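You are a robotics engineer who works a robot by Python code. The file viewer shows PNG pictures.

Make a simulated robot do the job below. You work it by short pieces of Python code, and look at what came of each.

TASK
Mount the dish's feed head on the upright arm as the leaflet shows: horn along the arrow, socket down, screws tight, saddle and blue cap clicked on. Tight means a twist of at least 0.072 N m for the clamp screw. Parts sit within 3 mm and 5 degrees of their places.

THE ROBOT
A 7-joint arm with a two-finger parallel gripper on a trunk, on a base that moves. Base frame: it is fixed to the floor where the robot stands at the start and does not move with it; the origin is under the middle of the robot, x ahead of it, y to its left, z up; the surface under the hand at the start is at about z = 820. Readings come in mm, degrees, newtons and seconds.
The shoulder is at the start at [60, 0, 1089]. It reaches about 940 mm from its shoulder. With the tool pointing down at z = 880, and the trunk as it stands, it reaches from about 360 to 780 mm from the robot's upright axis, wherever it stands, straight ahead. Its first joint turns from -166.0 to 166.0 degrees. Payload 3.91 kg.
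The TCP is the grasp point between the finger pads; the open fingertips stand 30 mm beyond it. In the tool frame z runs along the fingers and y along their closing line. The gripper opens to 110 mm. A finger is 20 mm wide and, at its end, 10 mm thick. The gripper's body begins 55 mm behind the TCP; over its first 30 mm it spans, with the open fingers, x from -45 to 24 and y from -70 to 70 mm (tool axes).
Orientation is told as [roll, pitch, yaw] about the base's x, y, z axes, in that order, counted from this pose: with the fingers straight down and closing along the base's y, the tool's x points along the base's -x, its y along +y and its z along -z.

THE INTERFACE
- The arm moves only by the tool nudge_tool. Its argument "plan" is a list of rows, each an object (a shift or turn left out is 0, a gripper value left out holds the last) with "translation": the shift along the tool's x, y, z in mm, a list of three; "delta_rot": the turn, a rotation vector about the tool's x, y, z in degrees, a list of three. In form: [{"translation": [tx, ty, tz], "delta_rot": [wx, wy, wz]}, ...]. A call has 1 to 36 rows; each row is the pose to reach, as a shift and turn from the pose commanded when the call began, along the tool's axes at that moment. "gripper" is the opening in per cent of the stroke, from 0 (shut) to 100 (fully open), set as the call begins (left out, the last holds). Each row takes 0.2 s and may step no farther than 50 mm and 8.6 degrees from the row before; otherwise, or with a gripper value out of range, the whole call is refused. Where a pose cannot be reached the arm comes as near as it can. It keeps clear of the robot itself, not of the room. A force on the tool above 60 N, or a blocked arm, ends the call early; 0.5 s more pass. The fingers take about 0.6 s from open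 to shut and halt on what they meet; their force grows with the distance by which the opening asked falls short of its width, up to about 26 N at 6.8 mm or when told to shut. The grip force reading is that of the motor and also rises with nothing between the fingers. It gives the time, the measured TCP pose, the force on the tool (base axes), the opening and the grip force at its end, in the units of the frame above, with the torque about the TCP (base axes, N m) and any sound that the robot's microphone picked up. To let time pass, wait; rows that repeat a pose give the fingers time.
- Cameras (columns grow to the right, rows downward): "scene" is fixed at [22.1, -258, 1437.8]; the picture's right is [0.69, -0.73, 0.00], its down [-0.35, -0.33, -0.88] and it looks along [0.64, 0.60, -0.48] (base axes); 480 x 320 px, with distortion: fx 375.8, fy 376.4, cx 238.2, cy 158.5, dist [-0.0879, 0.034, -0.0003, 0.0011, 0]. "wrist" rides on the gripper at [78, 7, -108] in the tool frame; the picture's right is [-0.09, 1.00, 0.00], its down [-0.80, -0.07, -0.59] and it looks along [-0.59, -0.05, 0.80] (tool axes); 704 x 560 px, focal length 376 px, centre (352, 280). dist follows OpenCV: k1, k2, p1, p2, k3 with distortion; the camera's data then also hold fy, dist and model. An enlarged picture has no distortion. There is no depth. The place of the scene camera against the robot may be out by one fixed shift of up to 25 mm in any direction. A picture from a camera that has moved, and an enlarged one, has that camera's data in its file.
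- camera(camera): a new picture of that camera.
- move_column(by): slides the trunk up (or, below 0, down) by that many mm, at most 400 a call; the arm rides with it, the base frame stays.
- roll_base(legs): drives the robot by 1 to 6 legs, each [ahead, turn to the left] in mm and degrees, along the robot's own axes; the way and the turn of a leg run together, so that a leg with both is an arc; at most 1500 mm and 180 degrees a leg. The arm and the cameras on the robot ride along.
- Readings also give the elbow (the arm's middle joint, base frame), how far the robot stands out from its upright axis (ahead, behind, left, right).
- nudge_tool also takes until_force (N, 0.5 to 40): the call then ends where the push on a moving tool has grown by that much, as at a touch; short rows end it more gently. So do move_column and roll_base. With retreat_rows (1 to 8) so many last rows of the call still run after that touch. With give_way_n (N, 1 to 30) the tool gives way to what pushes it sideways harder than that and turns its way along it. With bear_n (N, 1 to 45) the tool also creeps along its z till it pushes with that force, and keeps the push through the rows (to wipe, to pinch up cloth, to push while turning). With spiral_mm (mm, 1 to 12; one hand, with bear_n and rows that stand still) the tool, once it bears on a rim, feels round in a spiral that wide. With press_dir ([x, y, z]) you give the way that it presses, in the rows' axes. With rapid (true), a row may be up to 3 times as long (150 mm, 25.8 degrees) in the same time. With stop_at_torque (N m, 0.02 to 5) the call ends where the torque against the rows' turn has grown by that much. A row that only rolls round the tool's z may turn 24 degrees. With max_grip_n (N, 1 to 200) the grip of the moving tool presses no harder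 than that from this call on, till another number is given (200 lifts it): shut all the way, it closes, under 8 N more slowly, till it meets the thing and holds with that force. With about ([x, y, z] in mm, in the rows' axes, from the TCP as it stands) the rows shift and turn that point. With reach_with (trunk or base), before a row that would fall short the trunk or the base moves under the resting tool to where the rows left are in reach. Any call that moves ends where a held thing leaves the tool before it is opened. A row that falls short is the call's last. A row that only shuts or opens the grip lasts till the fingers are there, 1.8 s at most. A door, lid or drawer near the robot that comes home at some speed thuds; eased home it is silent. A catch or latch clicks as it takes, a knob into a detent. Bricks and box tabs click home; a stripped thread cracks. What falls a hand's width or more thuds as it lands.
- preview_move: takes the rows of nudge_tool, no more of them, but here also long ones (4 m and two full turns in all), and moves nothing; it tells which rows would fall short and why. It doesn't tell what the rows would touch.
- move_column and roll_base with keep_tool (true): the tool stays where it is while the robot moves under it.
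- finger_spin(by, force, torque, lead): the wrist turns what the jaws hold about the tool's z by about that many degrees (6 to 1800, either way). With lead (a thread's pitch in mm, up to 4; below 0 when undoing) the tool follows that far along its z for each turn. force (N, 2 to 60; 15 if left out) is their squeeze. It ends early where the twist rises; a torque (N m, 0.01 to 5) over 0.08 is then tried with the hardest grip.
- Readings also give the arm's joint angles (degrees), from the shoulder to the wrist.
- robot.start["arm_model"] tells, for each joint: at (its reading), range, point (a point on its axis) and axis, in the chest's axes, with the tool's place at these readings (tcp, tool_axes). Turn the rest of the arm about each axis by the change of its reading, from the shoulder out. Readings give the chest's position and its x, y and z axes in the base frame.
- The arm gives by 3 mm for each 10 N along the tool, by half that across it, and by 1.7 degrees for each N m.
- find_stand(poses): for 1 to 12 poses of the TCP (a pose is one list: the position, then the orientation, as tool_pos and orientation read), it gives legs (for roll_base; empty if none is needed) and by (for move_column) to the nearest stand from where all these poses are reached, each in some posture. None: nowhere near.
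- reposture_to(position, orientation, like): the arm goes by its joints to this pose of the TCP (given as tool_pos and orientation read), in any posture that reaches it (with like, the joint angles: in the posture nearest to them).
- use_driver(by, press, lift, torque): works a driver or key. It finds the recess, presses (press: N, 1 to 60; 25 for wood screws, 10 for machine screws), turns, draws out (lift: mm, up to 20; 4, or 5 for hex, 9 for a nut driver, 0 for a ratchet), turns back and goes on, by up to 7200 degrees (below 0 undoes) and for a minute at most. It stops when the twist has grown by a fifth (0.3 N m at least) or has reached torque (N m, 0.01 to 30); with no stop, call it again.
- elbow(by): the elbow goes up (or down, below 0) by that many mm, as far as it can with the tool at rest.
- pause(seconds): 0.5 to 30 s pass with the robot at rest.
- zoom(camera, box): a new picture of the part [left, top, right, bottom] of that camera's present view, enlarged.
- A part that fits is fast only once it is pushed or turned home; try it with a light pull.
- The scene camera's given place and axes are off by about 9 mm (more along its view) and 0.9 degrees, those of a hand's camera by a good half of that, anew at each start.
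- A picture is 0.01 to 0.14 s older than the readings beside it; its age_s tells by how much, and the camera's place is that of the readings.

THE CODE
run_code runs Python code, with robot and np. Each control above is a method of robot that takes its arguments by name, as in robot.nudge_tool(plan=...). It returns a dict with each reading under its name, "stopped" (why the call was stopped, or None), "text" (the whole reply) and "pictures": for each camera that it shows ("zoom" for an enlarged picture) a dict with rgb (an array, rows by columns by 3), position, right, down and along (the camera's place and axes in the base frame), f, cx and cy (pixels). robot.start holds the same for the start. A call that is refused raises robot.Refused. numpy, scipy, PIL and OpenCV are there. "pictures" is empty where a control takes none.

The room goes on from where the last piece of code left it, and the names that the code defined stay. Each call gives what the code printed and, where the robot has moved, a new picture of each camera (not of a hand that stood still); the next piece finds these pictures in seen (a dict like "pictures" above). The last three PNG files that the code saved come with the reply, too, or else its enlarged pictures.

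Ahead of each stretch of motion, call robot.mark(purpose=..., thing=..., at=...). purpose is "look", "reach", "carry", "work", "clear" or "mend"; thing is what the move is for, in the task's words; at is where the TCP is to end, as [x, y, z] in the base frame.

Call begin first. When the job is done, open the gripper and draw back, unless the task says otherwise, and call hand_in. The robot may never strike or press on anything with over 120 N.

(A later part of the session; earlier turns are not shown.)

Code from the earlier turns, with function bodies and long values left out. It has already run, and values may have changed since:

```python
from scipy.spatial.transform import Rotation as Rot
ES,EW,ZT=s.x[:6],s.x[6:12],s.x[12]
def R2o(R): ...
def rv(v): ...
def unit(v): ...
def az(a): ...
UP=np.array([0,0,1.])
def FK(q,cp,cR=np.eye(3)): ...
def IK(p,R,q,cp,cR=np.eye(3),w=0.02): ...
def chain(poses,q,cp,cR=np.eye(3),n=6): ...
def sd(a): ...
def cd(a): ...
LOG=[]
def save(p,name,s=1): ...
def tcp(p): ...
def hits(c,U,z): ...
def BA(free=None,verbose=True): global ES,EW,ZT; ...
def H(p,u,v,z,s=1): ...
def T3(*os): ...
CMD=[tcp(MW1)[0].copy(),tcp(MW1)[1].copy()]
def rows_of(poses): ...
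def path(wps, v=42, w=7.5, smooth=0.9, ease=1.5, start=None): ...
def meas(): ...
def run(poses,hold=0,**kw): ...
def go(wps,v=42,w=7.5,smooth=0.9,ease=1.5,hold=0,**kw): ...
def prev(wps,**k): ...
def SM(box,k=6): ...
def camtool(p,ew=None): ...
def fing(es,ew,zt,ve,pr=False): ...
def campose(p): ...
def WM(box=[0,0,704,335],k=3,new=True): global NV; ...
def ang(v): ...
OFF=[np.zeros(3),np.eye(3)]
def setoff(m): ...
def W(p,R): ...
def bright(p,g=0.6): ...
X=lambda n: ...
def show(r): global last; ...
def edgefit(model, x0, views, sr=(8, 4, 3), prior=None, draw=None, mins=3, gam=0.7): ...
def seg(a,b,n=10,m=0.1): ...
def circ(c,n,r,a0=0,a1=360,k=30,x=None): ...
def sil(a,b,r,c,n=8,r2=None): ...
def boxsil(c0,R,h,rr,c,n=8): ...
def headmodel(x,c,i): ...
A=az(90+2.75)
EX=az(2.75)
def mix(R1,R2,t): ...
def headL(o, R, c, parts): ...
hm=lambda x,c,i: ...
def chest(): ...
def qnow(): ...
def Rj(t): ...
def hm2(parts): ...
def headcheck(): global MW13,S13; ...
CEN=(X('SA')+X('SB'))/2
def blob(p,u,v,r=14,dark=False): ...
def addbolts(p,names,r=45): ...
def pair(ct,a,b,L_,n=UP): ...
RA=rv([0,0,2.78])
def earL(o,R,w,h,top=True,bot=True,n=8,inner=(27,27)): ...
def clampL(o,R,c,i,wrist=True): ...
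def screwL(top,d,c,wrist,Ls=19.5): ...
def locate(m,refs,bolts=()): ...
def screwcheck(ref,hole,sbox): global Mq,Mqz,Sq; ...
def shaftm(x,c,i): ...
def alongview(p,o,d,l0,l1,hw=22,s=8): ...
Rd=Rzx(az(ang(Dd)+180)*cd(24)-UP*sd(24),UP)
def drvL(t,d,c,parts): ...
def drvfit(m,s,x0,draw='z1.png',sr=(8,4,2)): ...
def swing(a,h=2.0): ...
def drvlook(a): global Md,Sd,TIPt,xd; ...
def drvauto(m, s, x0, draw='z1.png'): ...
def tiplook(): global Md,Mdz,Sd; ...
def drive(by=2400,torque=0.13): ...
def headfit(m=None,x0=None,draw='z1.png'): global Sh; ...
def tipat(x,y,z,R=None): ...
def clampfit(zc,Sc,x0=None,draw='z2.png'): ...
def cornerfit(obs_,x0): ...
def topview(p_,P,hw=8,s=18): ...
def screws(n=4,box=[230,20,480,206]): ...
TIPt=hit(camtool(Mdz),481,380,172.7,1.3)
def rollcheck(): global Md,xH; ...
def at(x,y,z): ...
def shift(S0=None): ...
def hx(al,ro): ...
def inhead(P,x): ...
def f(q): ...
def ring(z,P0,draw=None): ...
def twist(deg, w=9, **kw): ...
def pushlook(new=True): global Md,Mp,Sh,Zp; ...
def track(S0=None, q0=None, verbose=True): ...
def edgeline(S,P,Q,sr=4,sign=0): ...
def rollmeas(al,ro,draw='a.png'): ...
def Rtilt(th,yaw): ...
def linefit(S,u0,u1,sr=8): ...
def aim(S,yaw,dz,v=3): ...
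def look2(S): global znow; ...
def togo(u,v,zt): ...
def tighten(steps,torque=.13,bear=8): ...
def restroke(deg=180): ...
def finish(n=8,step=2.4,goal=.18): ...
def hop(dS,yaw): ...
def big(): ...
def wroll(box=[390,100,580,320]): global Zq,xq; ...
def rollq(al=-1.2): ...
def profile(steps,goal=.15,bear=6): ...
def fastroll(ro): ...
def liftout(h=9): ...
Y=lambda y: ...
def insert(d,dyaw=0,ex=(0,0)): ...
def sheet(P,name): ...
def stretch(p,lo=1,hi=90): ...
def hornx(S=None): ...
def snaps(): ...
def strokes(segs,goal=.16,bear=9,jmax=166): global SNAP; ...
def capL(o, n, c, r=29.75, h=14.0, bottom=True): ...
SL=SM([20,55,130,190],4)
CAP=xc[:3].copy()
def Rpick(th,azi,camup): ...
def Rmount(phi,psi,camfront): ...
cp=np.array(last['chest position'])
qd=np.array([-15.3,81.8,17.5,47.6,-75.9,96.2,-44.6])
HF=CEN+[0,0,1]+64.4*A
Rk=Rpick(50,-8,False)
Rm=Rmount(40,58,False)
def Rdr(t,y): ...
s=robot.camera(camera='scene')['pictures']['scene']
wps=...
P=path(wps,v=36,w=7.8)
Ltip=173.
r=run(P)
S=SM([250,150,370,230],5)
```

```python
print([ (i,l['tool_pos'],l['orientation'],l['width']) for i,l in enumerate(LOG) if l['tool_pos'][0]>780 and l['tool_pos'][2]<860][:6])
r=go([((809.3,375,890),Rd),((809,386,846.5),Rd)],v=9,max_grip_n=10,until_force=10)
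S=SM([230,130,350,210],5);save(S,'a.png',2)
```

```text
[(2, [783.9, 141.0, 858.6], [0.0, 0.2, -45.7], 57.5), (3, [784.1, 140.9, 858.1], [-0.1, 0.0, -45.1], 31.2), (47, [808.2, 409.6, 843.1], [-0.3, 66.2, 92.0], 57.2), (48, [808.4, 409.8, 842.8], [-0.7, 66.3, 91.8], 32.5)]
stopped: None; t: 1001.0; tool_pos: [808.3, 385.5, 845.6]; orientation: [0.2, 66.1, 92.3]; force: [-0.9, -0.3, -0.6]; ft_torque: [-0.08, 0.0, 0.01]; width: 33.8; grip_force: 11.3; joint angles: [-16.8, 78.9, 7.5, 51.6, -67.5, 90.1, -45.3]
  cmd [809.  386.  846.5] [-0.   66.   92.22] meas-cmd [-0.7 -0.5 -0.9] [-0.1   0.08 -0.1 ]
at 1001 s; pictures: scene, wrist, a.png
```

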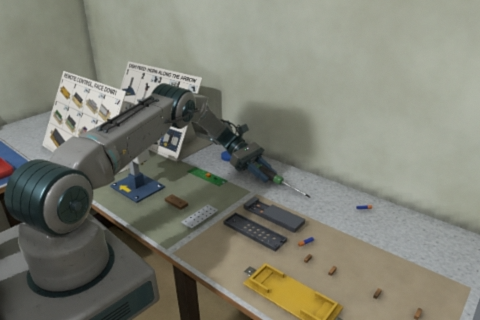

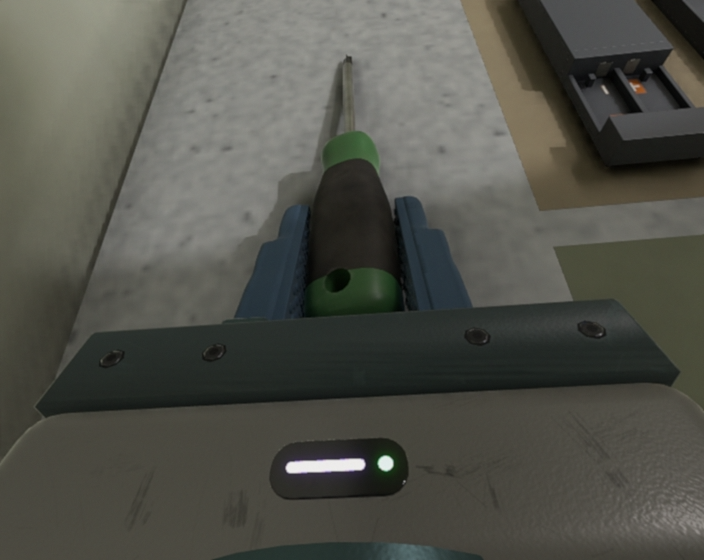

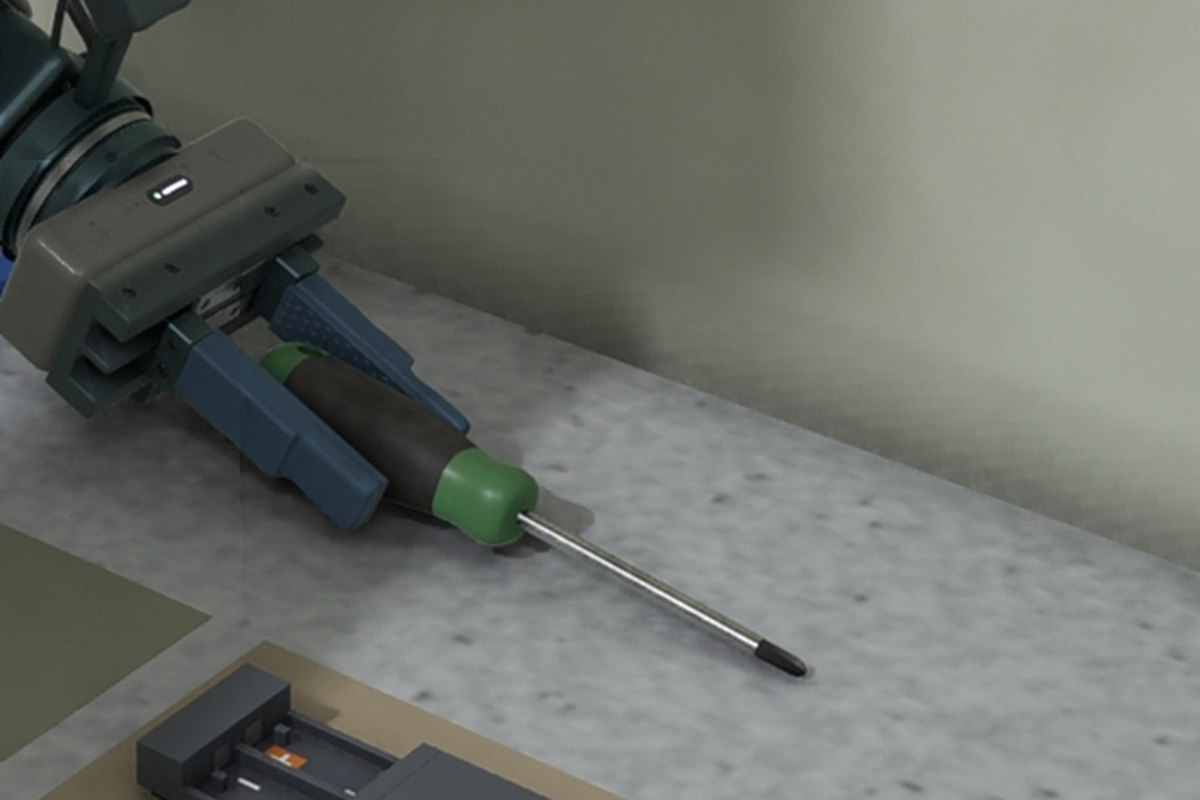

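```python
r=go([((809,386.3,843.3),Rd)],v=4,until_force=8)
robot.mark(purpose='clear',thing='screwdriver',at=[808.5,387,900])
r=run([(CMD[0],CMD[1])],hold=4,gripper=36)
S=SM([230,130,350,210],5);save(S,'a.png',2)
```

```text
stopped: None; t: 1001.9; tool_pos: [809.5, 386.5, 842.8]; orientation: [0.1, 66.1, 92.2]; force: [-0.3, 1.5, 0.6]; ft_torque: [-0.16, 0.01, -0.01]; width: 33.9; grip_force: 11.2; joint angles: [-16.9, 79.4, 7.4, 51.1, -67.5, 90.2, -45.2]
  cmd [809.  386.3 843.3] [-0.   66.   92.22] meas-cmd [ 0.5  0.2 -0.5] [-0.1   0.04 -0.11]
stopped: None; t: 1003.2; tool_pos: [809.5, 386.4, 842.6]; orientation: [0.1, 66.1, 92.2]; force: [0.7, -0.7, -0.3]; mean force: [0.04, 0.09, -0.02]; ft_torque: [-0.04, -0.01, -0.02]; width: 39.7; grip_force: 0.1; joint angles: [-17.0, 79.4, 7.4, 51.0, -67.5, 90.1, -45.3]
  cmd [809.  386.3 843.3] [-0.   66.   92.22] meas-cmd [ 0.5  0.1 -0.7] [-0.1   0.04 -0.11]
at 1003 s; pictures: scene, wrist, a.png
```

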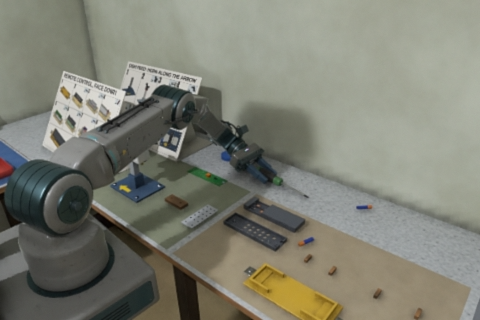

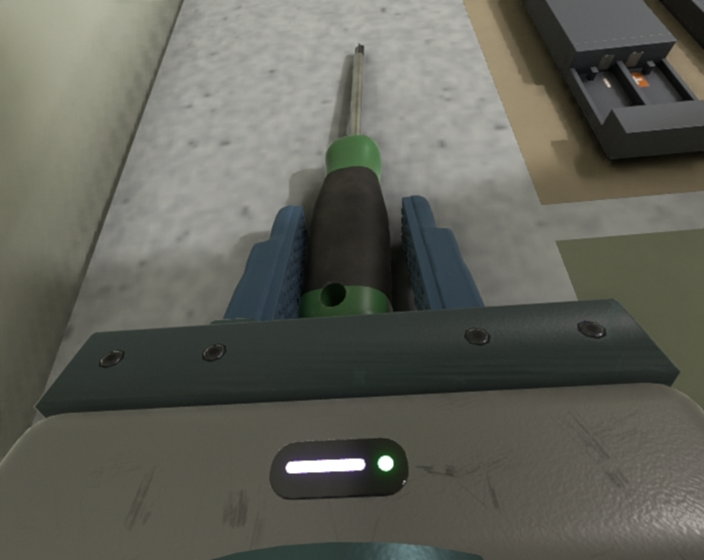

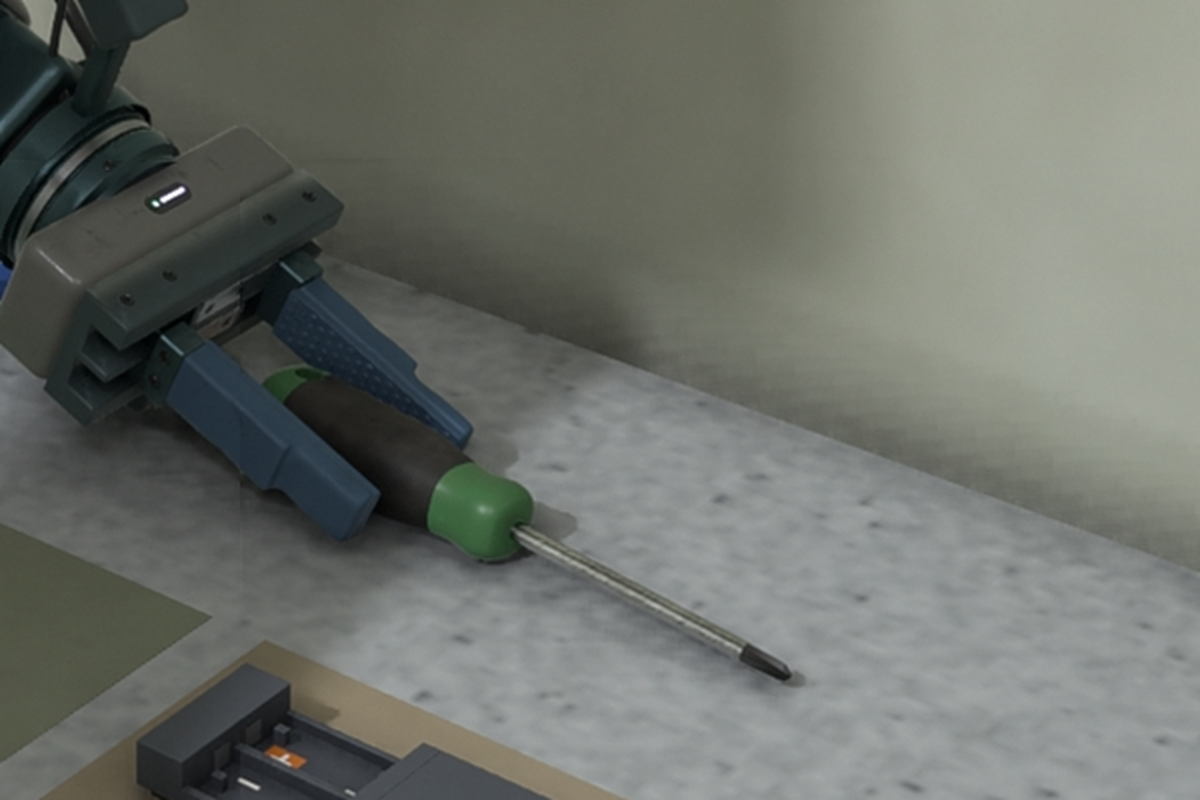

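```python
Rk=Rpick(50,-8,False);Rm=Rmount(40,58,False)
print(CAP,OFF[0],np.degrees(Rot.from_matrix(OFF[1]).as_rotvec()))
GK=np.array([CAP[0],CAP[1],821.7])-30*Rk[:,2]-10*Rk[:,0];print(GK)
PRE=GK+np.array([-8,0,42.])
wps=[((808.5,392,885),Rd),((795,470,945),mix(Rd,Rk,.4)),((805,555,935),mix(Rd,Rk,.93)),(PRE,Rk)]
P=path(wps,v=36,w=7.8);print(len(P))
def low(p,R):
    pts=[[x,y,z] for x in(-45,24) for y in(-70,70) for z in(-55,-110)]+[[x,y,30] for x in(-10,10) for y in(-50,50)]+[[x,y,z] for x in(60,105) for y in(-20,35) for z in(-90,-135)]
    Q=p+np.array(pts)@R.T;return Q[:,2].min().round(0),Q[:,0].max().round(0),Q[:,1].max().round(0)
for p,R in P: print(p.round(0),R[:,2].round(2),low(p,R))
print(robot.preview_move(plan=rows_of(P))['text'])
```

```text
[838.84 568.32 833.03] [ 2.77 -0.37 -2.19] [0. 0. 0.]
[827.33 569.93 851.11]
21
[809. 388. 853.] [ 0.03 -0.91 -0.41] (np.float64(831.0), np.float64(877.0), np.float64(509.0))
[808. 394. 876.] [ 0.03 -0.9  -0.43] (np.float64(852.0), np.float64(878.0), np.float64(514.0))
[806. 403. 892.] [ 0.01 -0.88 -0.48] (np.float64(864.0), np.float64(880.0), np.float64(524.0))
[805. 414. 902.] [-0.   -0.84 -0.54] (np.float64(869.0), np.float64(882.0), np.float64(538.0))
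[803. 424. 910.] [-0.01 -0.8  -0.6 ] (np.float64(873.0), np.float64(884.0), np.float64(551.0))
[801. 435. 918.] [-0.   -0.75 -0.66] (np.float64(877.0), np.float64(884.0), np.float64(563.0))
[799. 446. 926.] [ 0.01 -0.7  -0.71] (np.float64(882.0), np.float64(882.0), np.float64(575.0))
[797. 457. 934.] [ 0.02 -0.65 -0.76] (np.float64(887.0), np.float64(879.0), np.float64(586.0))
[796. 467. 940.] [ 0.05 -0.59 -0.81] (np.float64(891.0), np.float64(876.0), np.float64(596.0))
[796. 476. 943.] [ 0.08 -0.53 -0.84] (np.float64(893.0), np.float64(872.0), np.float64(603.0))
[797. 485. 943.] [ 0.12 -0.47 -0.87] (np.float64(893.0), np.float64(868.0), np.float64(610.0))
[798. 494. 942.] [ 0.16 -0.42 -0.89] (np.float64(892.0), np.float64(863.0), np.float64(616.0))
[799. 503. 941.] [ 0.21 -0.36 -0.91] (np.float64(893.0), np.float64(857.0), np.float64(620.0))
[800. 512. 940.] [ 0.27 -0.31 -0.91] (np.float64(892.0), np.float64(850.0), np.float64(625.0))
[801. 521. 939.] [ 0.32 -0.26 -0.91] (np.float64(892.0), np.float64(843.0), np.float64(628.0))
[802. 530. 938.] [ 0.38 -0.21 -0.9 ] (np.float64(893.0), np.float64(834.0), np.float64(631.0))
[803. 538. 937.] [ 0.45 -0.17 -0.88] (np.float64(894.0), np.float64(830.0), np.float64(634.0))
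[805. 547. 933.] [ 0.51 -0.14 -0.85] (np.float64(894.0), np.float64(830.0), np.float64(636.0))
[809. 557. 922.] [ 0.57 -0.11 -0.82] (np.float64(887.0), np.float64(837.0), np.float64(639.0))
[816. 566. 902.] [ 0.62 -0.09 -0.78] (np.float64(871.0), np.float64(849.0), np.float64(648.0))
[819. 570. 893.] [ 0.64 -0.09 -0.77] (np.float64(864.0), np.float64(853.0), np.float64(652.0))
every row is in reach
at 1003 s; pictures: scene, wrist
```

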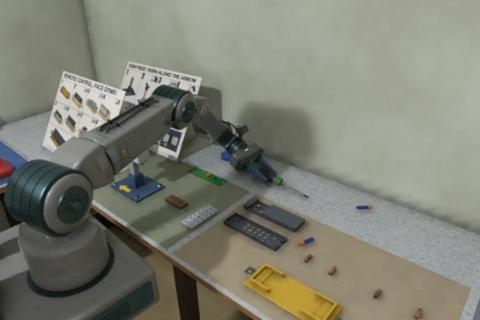

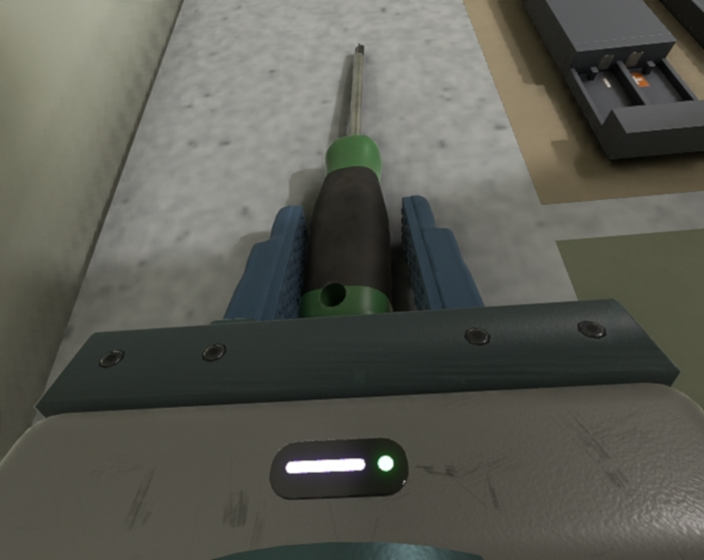

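```python
wps=[((808.5,387,885),Rd),((793,452,945),mix(Rd,Rk,.4)),((803,553,935),mix(Rd,Rk,.93)),(PRE,Rk)]
P=path(wps,v=36,w=7.8)
robot.mark(purpose='reach',thing='blue cap',at=GK.round(1).tolist())
r=run(P,gripper=72,max_grip_n=200)
Mk=WM([150,0,560,335],3);Sk=SM([195,105,265,175],6)
save(Mk,'a.png');save(Sk,'b.png',2)
xk=edgefit(lambda x,c,i:capL(np.array([x[0],x[1],x[2]]),UP,c,x[3],x[4]),[*CAP,29.75,13.6],[Mk],sr=(16,8,4,3),prior=[10,10,1,.2,.5],draw='c.png')
```

```text
stopped: None; t: 1007.9; tool_pos: [819.4, 570.1, 892.5]; orientation: [-0.2, -39.9, -8.2]; force: [-0.2, -0.1, 0.1]; ft_torque: [0.01, 0.0, 0.02]; width: 78.7; grip_force: 0.0; joint angles: [-32.7, 52.1, -10.9, 88.7, -65.6, 15.4, 97.1]
  cmd [819.33 569.93 893.11] [  0. -40.  -8.] meas-cmd [ 0.07  0.17 -0.61] [-0.14  0.12 -0.33]
fit [839.52 568.82 834.45  29.86  13.46] median px 0.48 n [80]
at 1008 s; pictures: scene, wrist, a.png, b.png, c.png
```

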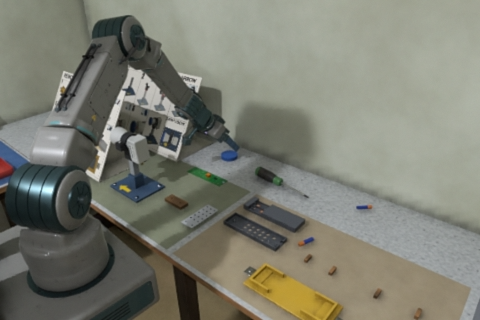

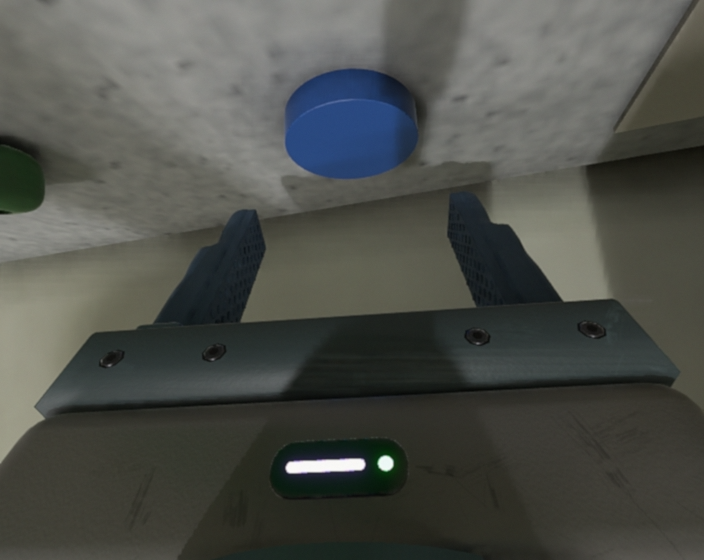

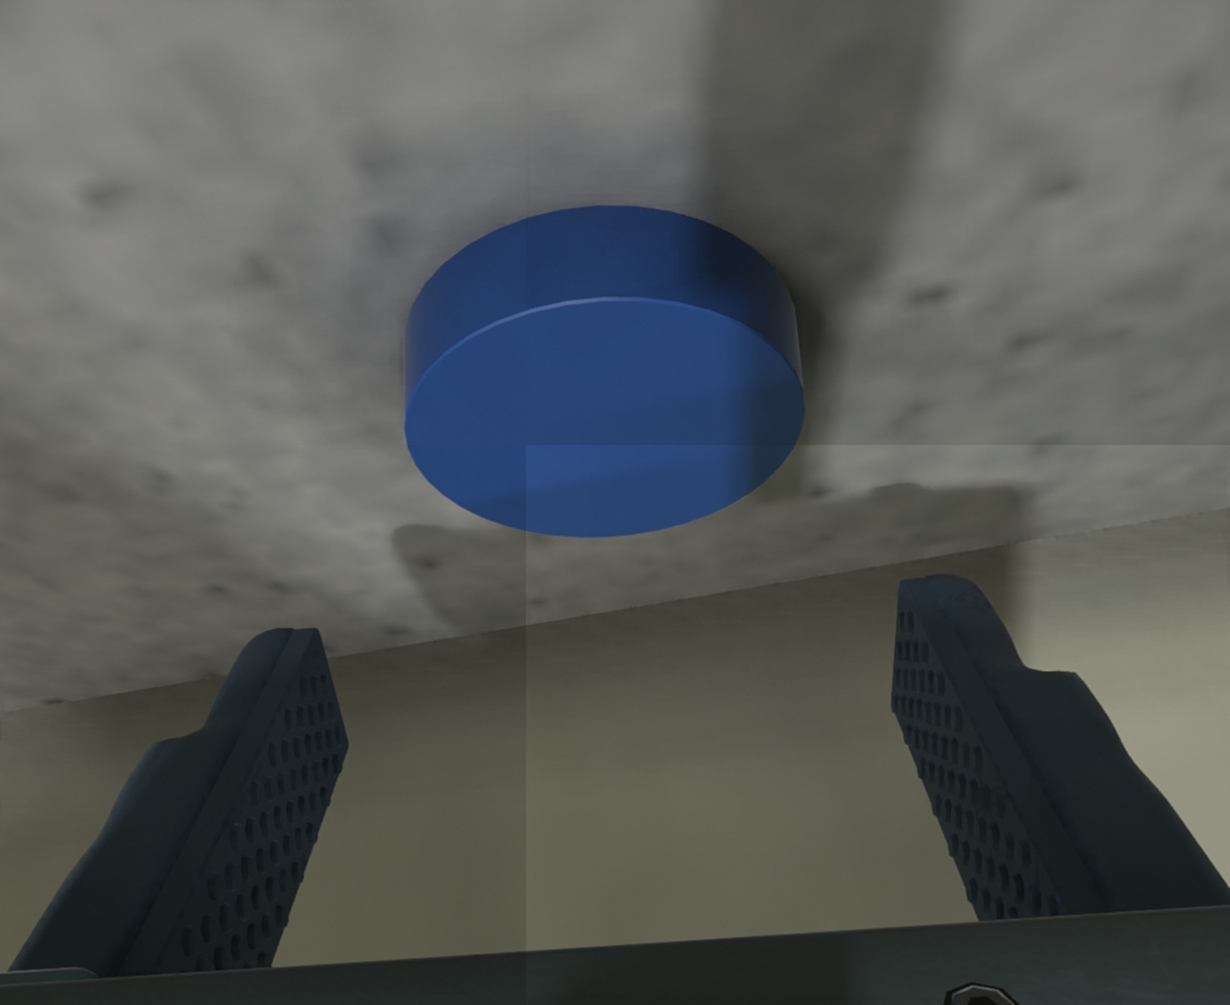

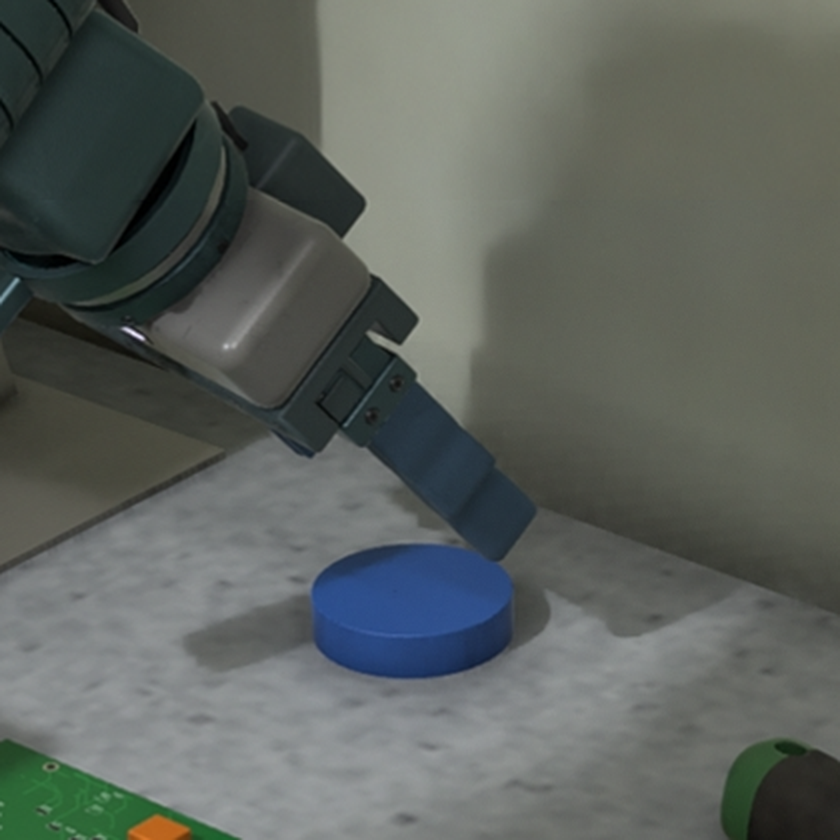

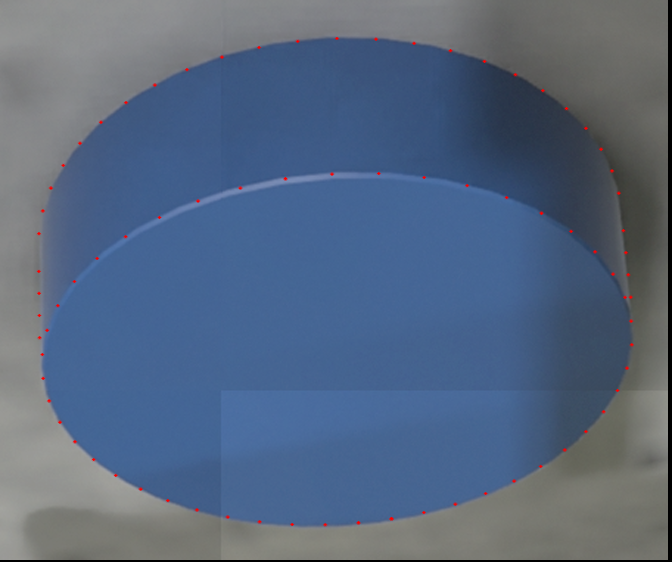

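```python
GK=np.array([839.6,568.8,822.8])-30*Rk[:,2]-10*Rk[:,0];print(GK)
r=go([(GK+[0,0,12],Rk),(GK,Rk)],v=10,until_force=6)
Mk2=WM([150,0,560,335],3);Sk2=SM([195,105,265,175],6)
save(Mk2,'a.png');save(Sk2,'b.png',2)
xk2=edgefit(lambda x,c,i:capL(np.array([x[0],x[1],x[2]]),UP,c,x[3],x[4]),xk,[Mk2],sr=(8,4,3),prior=[10,10,2,.1,.5],draw='c.png')
```

```text
[828.09 570.42 852.21]
stopped: None; t: 1010.1; tool_pos: [827.8, 570.1, 850.9]; orientation: [-0.3, -39.9, -8.1]; force: [-0.8, -0.1, 0.1]; ft_torque: [-0.05, -0.03, -0.03]; width: 78.7; grip_force: 0.1; joint angles: [-35.0, 58.1, -15.1, 85.7, -66.7, 11.9, 101.6]
  cmd [828.09 570.42 852.21] [ -0. -40.  -8.] meas-cmd [-0.29 -0.32 -1.31] [-0.21  0.13 -0.29]
fit [839.4  569.58 832.91  29.85  13.66] median px 0.41 n [80]
at 1010 s; pictures: scene, wrist, a.png, b.png, c.png
```

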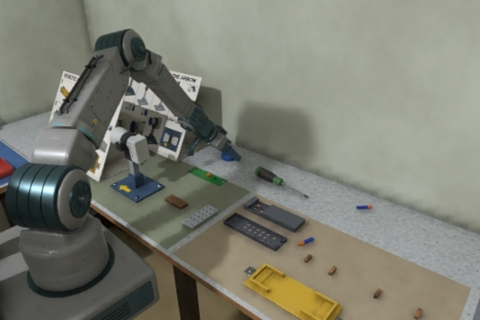

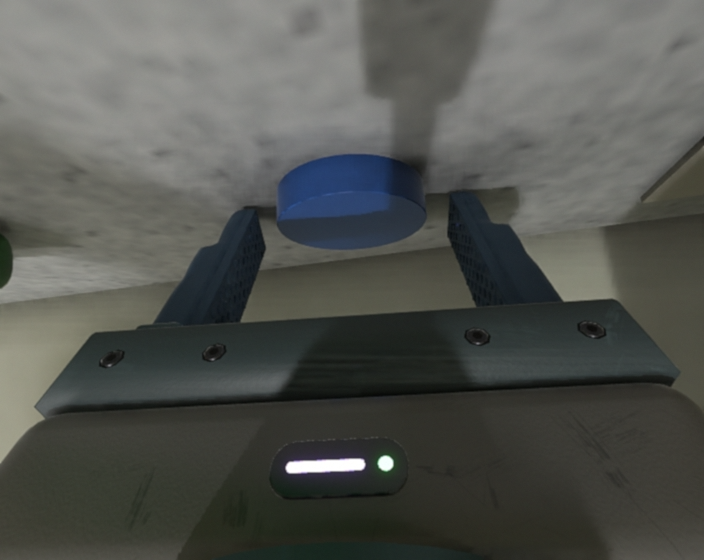

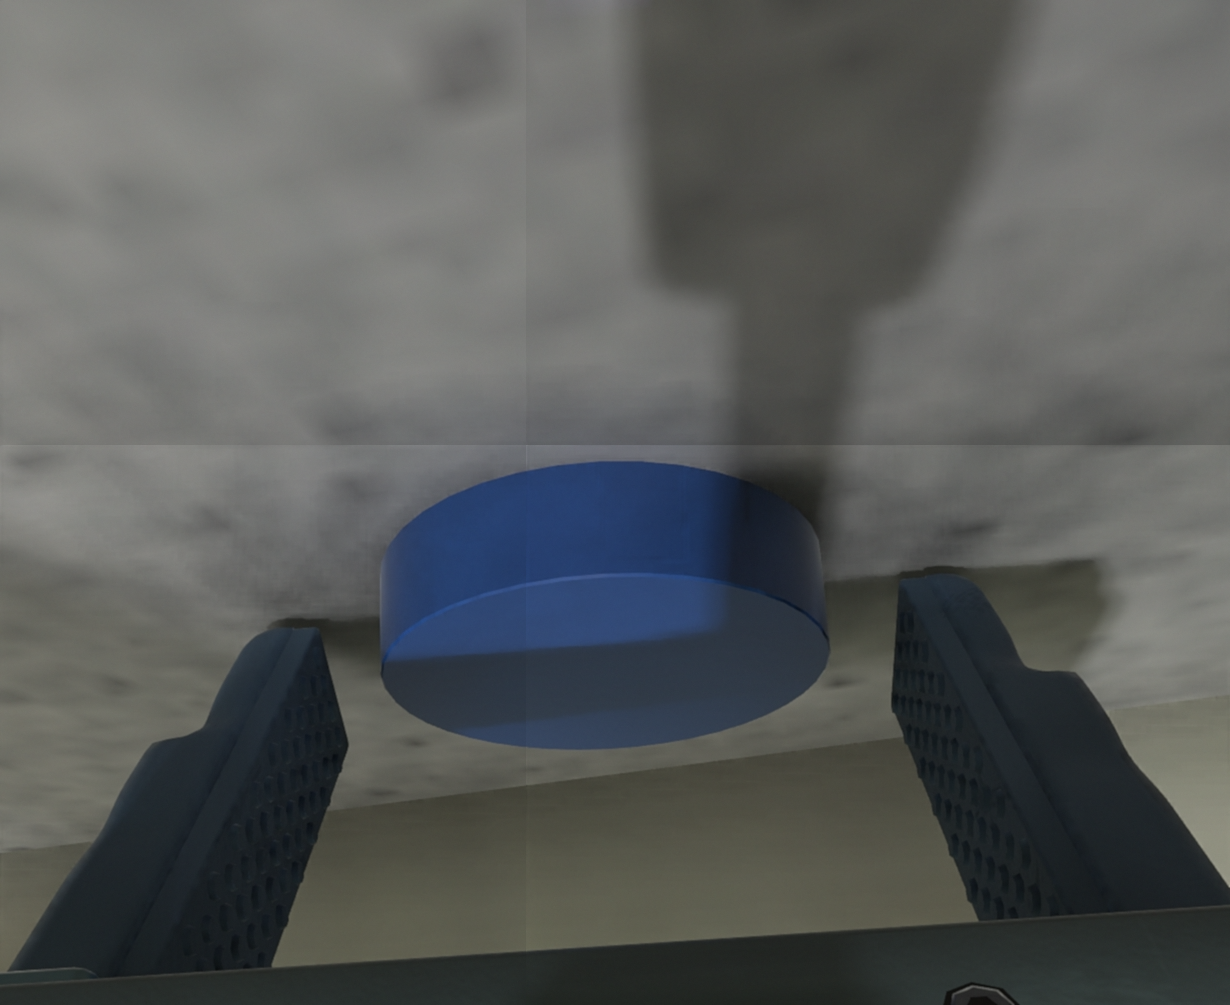

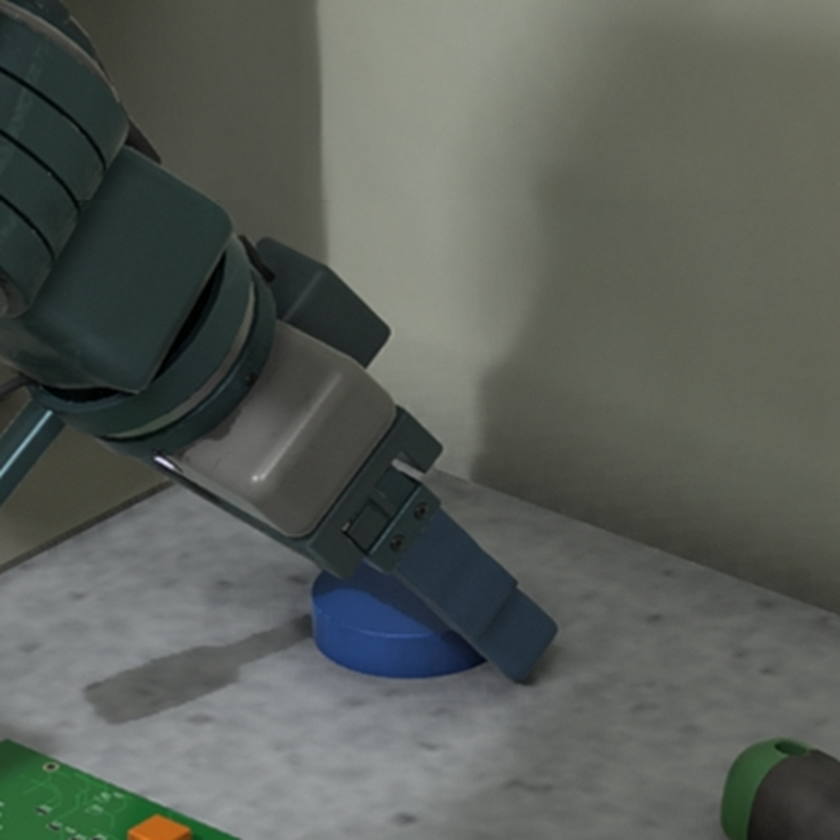

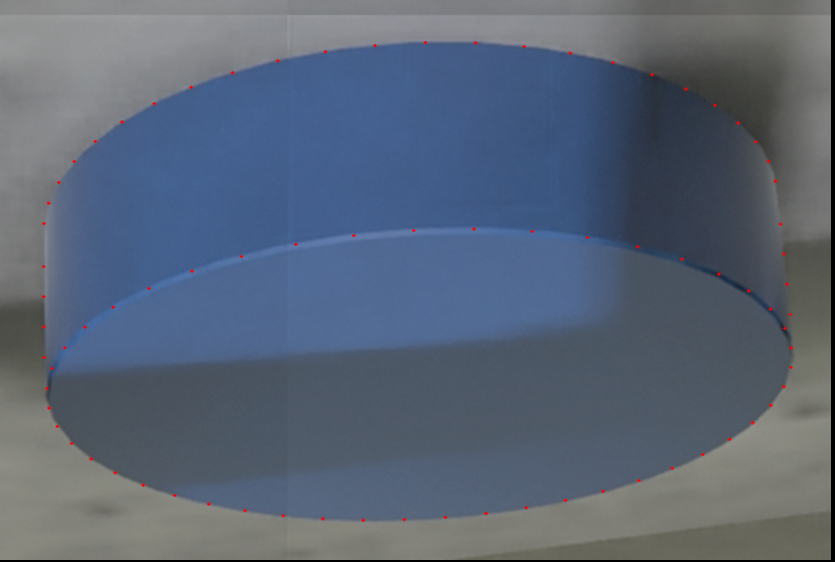

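```python
r=run([(CMD[0],CMD[1])],hold=2,gripper=0)
Mk3=WM([240,120,470,300],6)
def nrm(a,b): return rv([a,b,0])@UP
xk3=edgefit(lambda x,c,i:capL(np.array(x[:3]),nrm(x[5],x[6]),c,x[3],x[4]),[*xk2,0,0],[Mk3],sr=(12,6,4),prior=[3,3,3,.05,.5,2,2],draw='c.png')
p_,R_=meas();CT=R_.T@(xk3[:3]-p_);CN=R_.T@nrm(*xk3[5:]);print('cap top in tool',CT,CN)
Sh=SM([95,110,175,200],6);save(Sh,'b.png',2);print(hornx());rollmeas(.45,-4,None)
```

```text
stopped: None; t: 1011.0; tool_pos: [827.9, 570.5, 850.5]; orientation: [-0.2, -39.9, -8.0]; force: [-0.1, -0.3, -1.2]; mean force: [-0.15, -0.12, 0.12]; ft_torque: [-0.02, 0.03, -0.03]; width: 58.2; grip_force: 26.1; joint angles: [-35.0, 58.2, -15.0, 85.6, -66.7, 12.0, 101.5]
  cmd [828.09 570.42 852.21] [ -0. -40.  -8.] meas-cmd [-0.19  0.08 -1.71] [-0.14  0.12 -0.13]
fit [839.95 570.29 833.03  29.85  13.87   0.07  -0.29] median px 0.28 n [78]
cap top in tool [ 2.03  1.54 21.07] [-0.64 -0.   -0.77]
1.15
label rear edge roll -4.03 res 0.05
box left roll -4.09 res 0.10
box right roll -3.84 res 0.10
post left roll -0.21 res 0.00
post right roll -0.20 res 0.05
post mid roll 0.16 res 0.18
at 1011 s; pictures: scene, wrist, c.png, b.png
```

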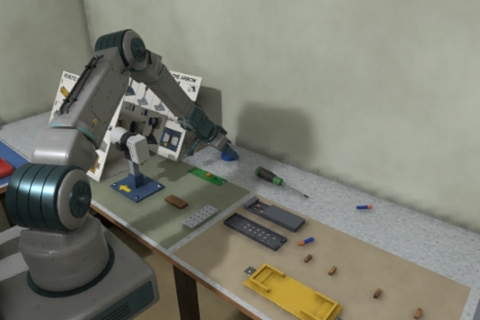

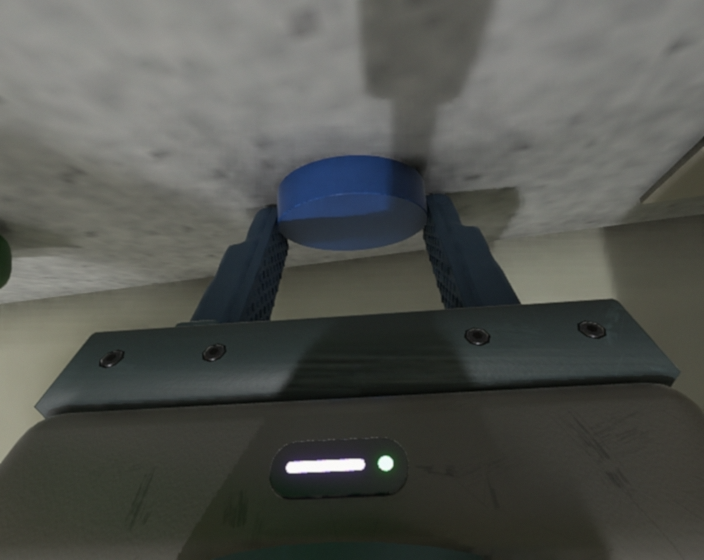

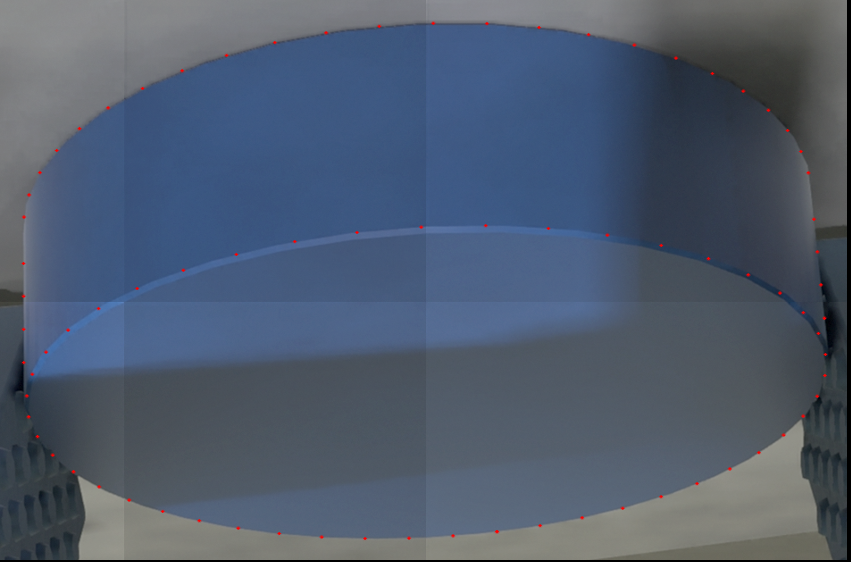

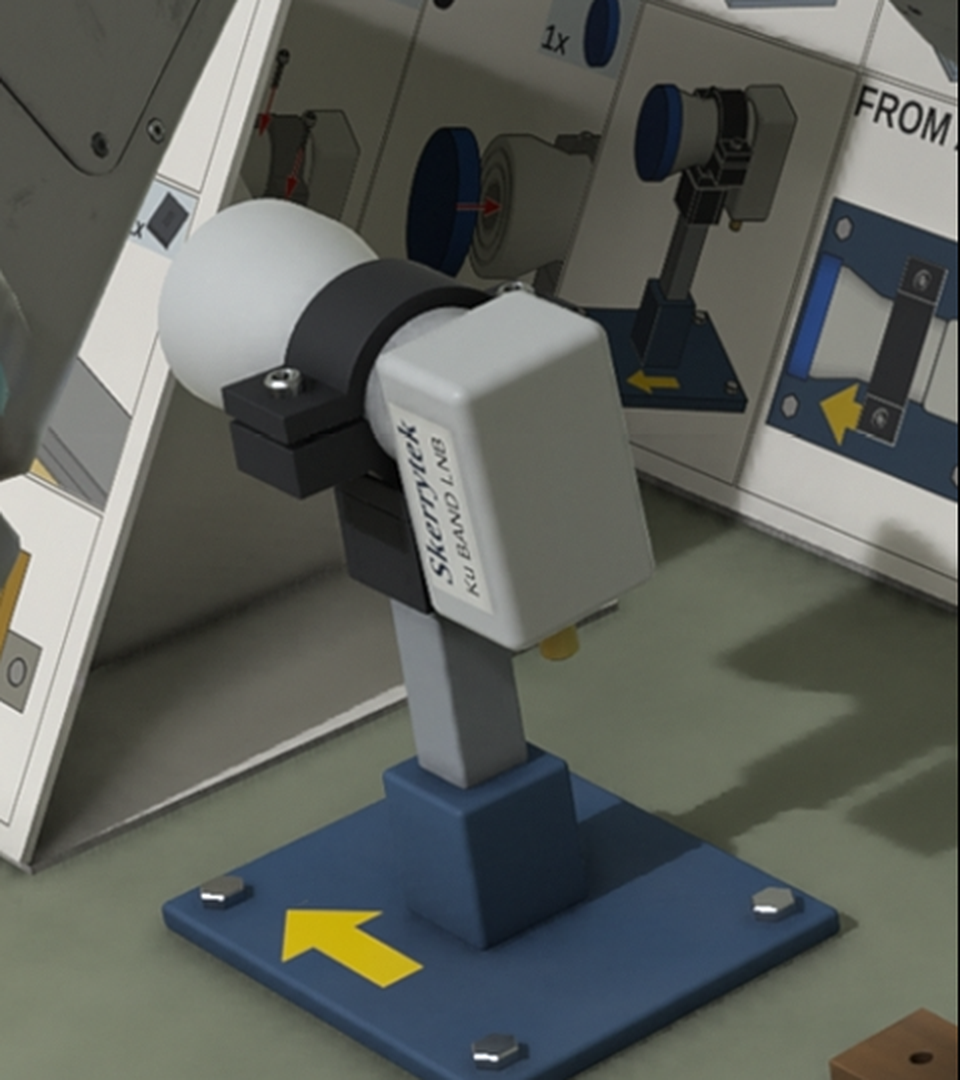

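```python
HF=CEN+[0,0,1]+64.4*A
def capP(gap,R=None,d=(0,0,0)):
    R=Rm if R is None else R
    return HF+A*(13.9+gap)+np.array(d,float)-R@CT-np.array([2.,0,0])
def handpts(open_=30):
    g=lambda a,b,n:np.linspace(a,b,n)
    pts=[[x,y,z] for x in g(-45,24,4) for y in g(-70,70,6) for z in g(-55,-115,3)]
    pts+=[[x,s*y,z] for x in(-10,10) for s in(-1,1) for y,z in((open_,30),(open_+10,30),(open_+17,10),(open_+22,-50))]
    pts+=[[x,y,z] for x in(55,105) for y in(-25,40) for z in(-90,-140)]
    pts+=[[65*cd(a),65*sd(a),z] for a in range(0,360,30) for z in g(-120,-330,6)]
    return np.array(pts,float)
e1=unit(np.cross(CN,[0,1,0]));e2=np.cross(CN,e1)
cappts=np.array([CT-CN*h+30*(e1*cd(a)+e2*sd(a)) for h in(0,13.9) for a in range(0,360,20)])
def clear(p,R,open_=30,cap=True):
    Q=p+(np.r_[handpts(open_),cappts] if cap else handpts(open_))@R.T
    n=unit(np.array([1,0,-.564]));t=unit(np.array([.564,0,1]));q=Q-[438,762,820]
    dB=np.linalg.norm(np.c_[np.minimum(q@n,0),np.minimum(q[:,1],0),np.maximum(q@t-304,0)],axis=1).min()
    L=(Q-CEN-[0,0,1])@RA;rr=np.hypot(L[:,0],L[:,2])
    dH=np.linalg.norm(np.c_[np.maximum(rr-27.5,0),np.maximum(np.maximum(L[:,1]-64.4,-57-L[:,1]),0)],axis=1).min()
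    dA=np.linalg.norm(np.c_[np.minimum(Q[:,0]-(745+(Q[:,2]-820)*.5),0)*.87,np.minimum(Q[:,1]-686,0),np.maximum(Q[:,2]-1090,0)],axis=1).min()
    return round(float(dB)),round(float(dH)),round(float(dA)),round(float(Q[:,2].min()))
um=EX*sd(58)-UP*cd(58);ym=EX*cd(58)+UP*sd(58)
wps=[(GK+[-3,0,45],Rk),((740,585,1000),mix(Rk,Rm,.15)),((580,665,1085),mix(Rk,Rm,.65)),(capP(14,d=(-4,0,62)),mix(Rk,Rm,.97)),(capP(13),Rm)]
P=path(wps,v=34,w=6.5);print(len(P))
q=np.array(last['joint angles']);cp=np.array(last['chest position'])
for p,R in P:
    q,e=IK(p,R,q,cp,np.eye(3));J=FK(q,cp,np.eye(3))[2]
    print(p.round(0),R[:,2].round(2),clear(p,R),q.round(0),'elb',J[3].round(0),'wr',J[5].round(0))
print(robot.preview_move(plan=rows_of(P))['text'])
```

```text
21
[826. 571. 863.] [ 0.64 -0.09 -0.77] (103, 78, 39, 832) [-34.  56. -14.  87. -67.  12. 100.] elb [ 454.  528. 1268.] wr [ 696.  589. 1020.]
[819. 572. 892.] [ 0.63 -0.1  -0.77] (105, 93, 40, 860) [-33.  52. -11.  89. -65.  16.  95.] elb [ 446.  515. 1292.] wr [ 689.  592. 1050.]
[804. 574. 921.] [ 0.62 -0.12 -0.77] (103, 98, 41, 887) [-32.  48.  -8.  91. -63.  20.  90.] elb [ 433.  505. 1316.] wr [ 676.  599. 1079.]
[784. 578. 947.] [ 0.61 -0.15 -0.78] (98, 79, 52, 912) [-32.  44.  -6.  94. -62.  24.  86.] elb [ 417.  498. 1338.] wr [ 658.  608. 1106.]
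[762. 582. 972.] [ 0.6  -0.18 -0.78] (92, 68, 68, 935) [-33.  40.  -4.  96. -60.  29.  81.] elb [ 400.  492. 1357.] wr [ 639.  619. 1132.]
[741. 587. 994.] [ 0.59 -0.22 -0.78] (85, 59, 79, 955) [-34.  36.  -2.  98. -58.  35.  76.] elb [ 384.  488. 1371.] wr [ 620.  632. 1154.]
[ 720.  596. 1010.] [ 0.57 -0.27 -0.77] (74, 53, 91, 968) [-35.  34.  -0.  99. -57.  40.  72.] elb [ 371.  489. 1380.] wr [ 602.  650. 1169.]
[ 698.  606. 1022.] [ 0.56 -0.32 -0.76] (58, 40, 106, 977) [-38.  33.   1.  99. -56.  47.  68.] elb [ 361.  494. 1385.] wr [ 584.  672. 1179.]
[ 677.  616. 1033.] [ 0.55 -0.38 -0.75] (43, 36, 125, 986) [-40.  33.   2.  98. -56.  53.  63.] elb [ 351.  499. 1388.] wr [ 565.  693. 1187.]
[ 656.  627. 1045.] [ 0.54 -0.43 -0.73] (26, 42, 144, 996) [-42.  32.   3.  98. -55.  59.  59.] elb [ 342.  505. 1390.] wr [ 546.  715. 1193.]
[ 635.  638. 1056.] [ 0.53 -0.48 -0.7 ] (15, 57, 163, 1006) [-45.  32.   4.  97. -55.  65.  55.] elb [ 334.  512. 1391.] wr [ 526.  736. 1199.]
[ 614.  648. 1067.] [ 0.53 -0.53 -0.67] (0, 55, 184, 1016) [-47.  32.   5.  97. -55.  71.  51.] elb [ 326.  519. 1391.] wr [ 506.  757. 1203.]
[ 593.  660. 1076.] [ 0.53 -0.57 -0.63] (4, 50, 204, 1025) [-50.  32.   6.  96. -55.  76.  47.] elb [ 319.  528. 1390.] wr [ 485.  777. 1205.]
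[ 572.  674. 1078.] [ 0.53 -0.61 -0.59] (15, 46, 221, 1028) [-52.  34.   6.  95. -55.  82.  44.] elb [ 314.  541. 1384.] wr [ 464.  800. 1198.]
[ 552.  692. 1074.] [ 0.53 -0.65 -0.54] (30, 30, 235, 1024) [-55.  36.   7.  93. -55.  87.  41.] elb [ 311.  558. 1373.] wr [ 443.  825. 1185.]
[ 533.  710. 1067.] [ 0.54 -0.68 -0.49] (43, 17, 248, 1016) [-58.  39.   8.  91. -56.  91.  38.] elb [ 308.  577. 1360.] wr [ 422.  850. 1168.]
[ 514.  728. 1059.] [ 0.55 -0.71 -0.44] (44, 7, 262, 1008) [-61.  42.   8.  88. -56.  96.  35.] elb [ 304.  596. 1344.] wr [ 401.  873. 1149.]
[ 498.  744. 1047.] [ 0.57 -0.72 -0.4 ] (37, 6, 271, 994) [-63.  45.   9.  86. -57.  99.  32.] elb [ 300.  614. 1328.] wr [ 382.  892. 1128.]
[ 491.  752. 1025.] [ 0.57 -0.73 -0.36] (28, 12, 269, 969) [-64.  49.   9.  85. -57. 100.  31.] elb [ 300.  629. 1310.] wr [ 373.  902. 1100.]
[490. 754. 997.] [ 0.58 -0.74 -0.35] (24, 13, 257, 939) [-65.  52.   9.  84. -58. 100.  31.] elb [ 303.  641. 1291.] wr [ 371.  905. 1068.]
[490. 754. 987.] [ 0.58 -0.74 -0.34] (22, 13, 252, 928) [-65.  53.   9.  84. -58.  99.  32.] elb [ 305.  645. 1284.] wr [ 371.  905. 1057.]
every row is in reach
at 1011 s; pictures: scene, wrist
```

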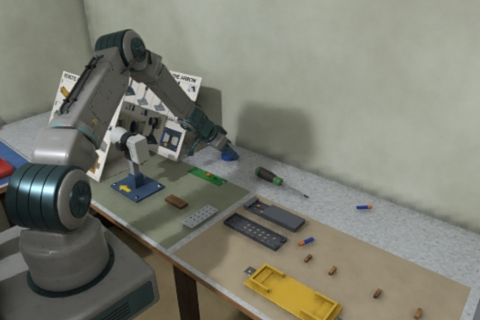

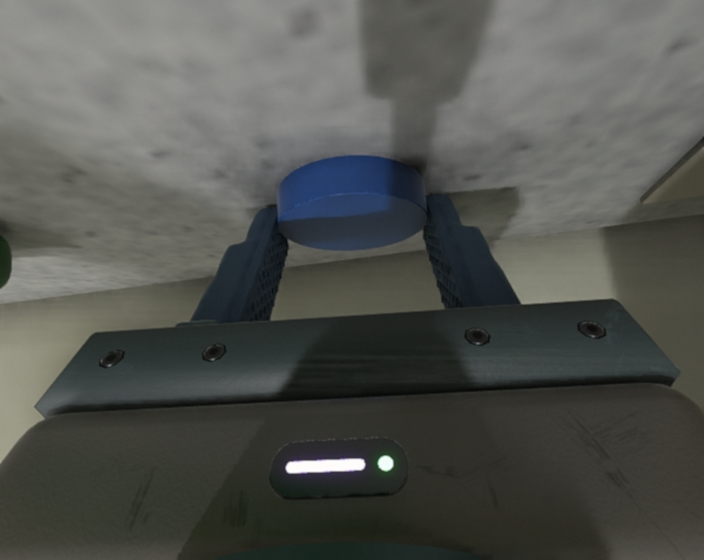

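```python
wps=[(GK+[-4,-2,50],Rk),((730,560,1030),mix(Rk,Rm,.15)),((570,655,1135),mix(Rk,Rm,.65)),(capP(20,d=(-4,0,88)),mix(Rk,Rm,.97)),(capP(14),Rm)]
P=path(wps,v=34,w=6.5,ease=2);print(len(P))
for p,R in P: print(p.round(0),R[:,2].round(2),clear(p,R))
print(robot.preview_move(plan=rows_of(P))['text'])
```

```text
24
[827. 570. 860.] [ 0.64 -0.09 -0.77] (104, 77, 39, 829)
[823. 569. 884.] [ 0.63 -0.09 -0.77] (108, 89, 41, 852)
[812. 568. 913.] [ 0.63 -0.11 -0.77] (111, 100, 47, 881)
[795. 566. 940.] [ 0.62 -0.13 -0.77] (111, 91, 54, 907)
[777. 564. 967.] [ 0.61 -0.15 -0.78] (112, 80, 72, 932)
[757. 563. 993.] [ 0.6  -0.18 -0.78] (112, 72, 90, 956)
[ 738.  564. 1016.] [ 0.59 -0.21 -0.78] (112, 72, 105, 978)
[ 718.  569. 1036.] [ 0.58 -0.25 -0.78] (105, 64, 118, 995)
[ 698.  579. 1051.] [ 0.57 -0.3  -0.77] (93, 61, 131, 1008)
[ 677.  591. 1065.] [ 0.55 -0.35 -0.76] (79, 64, 146, 1019)
[ 657.  603. 1078.] [ 0.54 -0.4  -0.74] (68, 74, 165, 1030)
[ 637.  616. 1091.] [ 0.53 -0.45 -0.71] (55, 90, 183, 1042)
[ 616.  628. 1105.] [ 0.53 -0.5  -0.69] (46, 92, 202, 1054)
[ 596.  640. 1117.] [ 0.53 -0.55 -0.65] (34, 93, 222, 1066)
[ 576.  654. 1125.] [ 0.53 -0.59 -0.61] (37, 87, 240, 1074)
[ 558.  672. 1123.] [ 0.53 -0.62 -0.57] (49, 77, 253, 1073)
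[ 541.  692. 1114.] [ 0.54 -0.66 -0.53] (59, 63, 262, 1063)
[ 524.  713. 1102.] [ 0.54 -0.69 -0.48] (60, 49, 272, 1052)
[ 508.  733. 1089.] [ 0.56 -0.71 -0.43] (51, 36, 281, 1039)
[ 495.  749. 1073.] [ 0.57 -0.73 -0.39] (42, 29, 285, 1020)
[ 489.  757. 1049.] [ 0.57 -0.73 -0.36] (32, 18, 280, 992)
[ 489.  757. 1019.] [ 0.58 -0.74 -0.35] (23, 16, 267, 961)
[490. 755. 995.] [ 0.58 -0.74 -0.34] (22, 15, 256, 936)
[490. 755. 987.] [ 0.58 -0.74 -0.34] (21, 14, 252, 928)
every row is in reach
at 1011 s; pictures: scene, wrist
```

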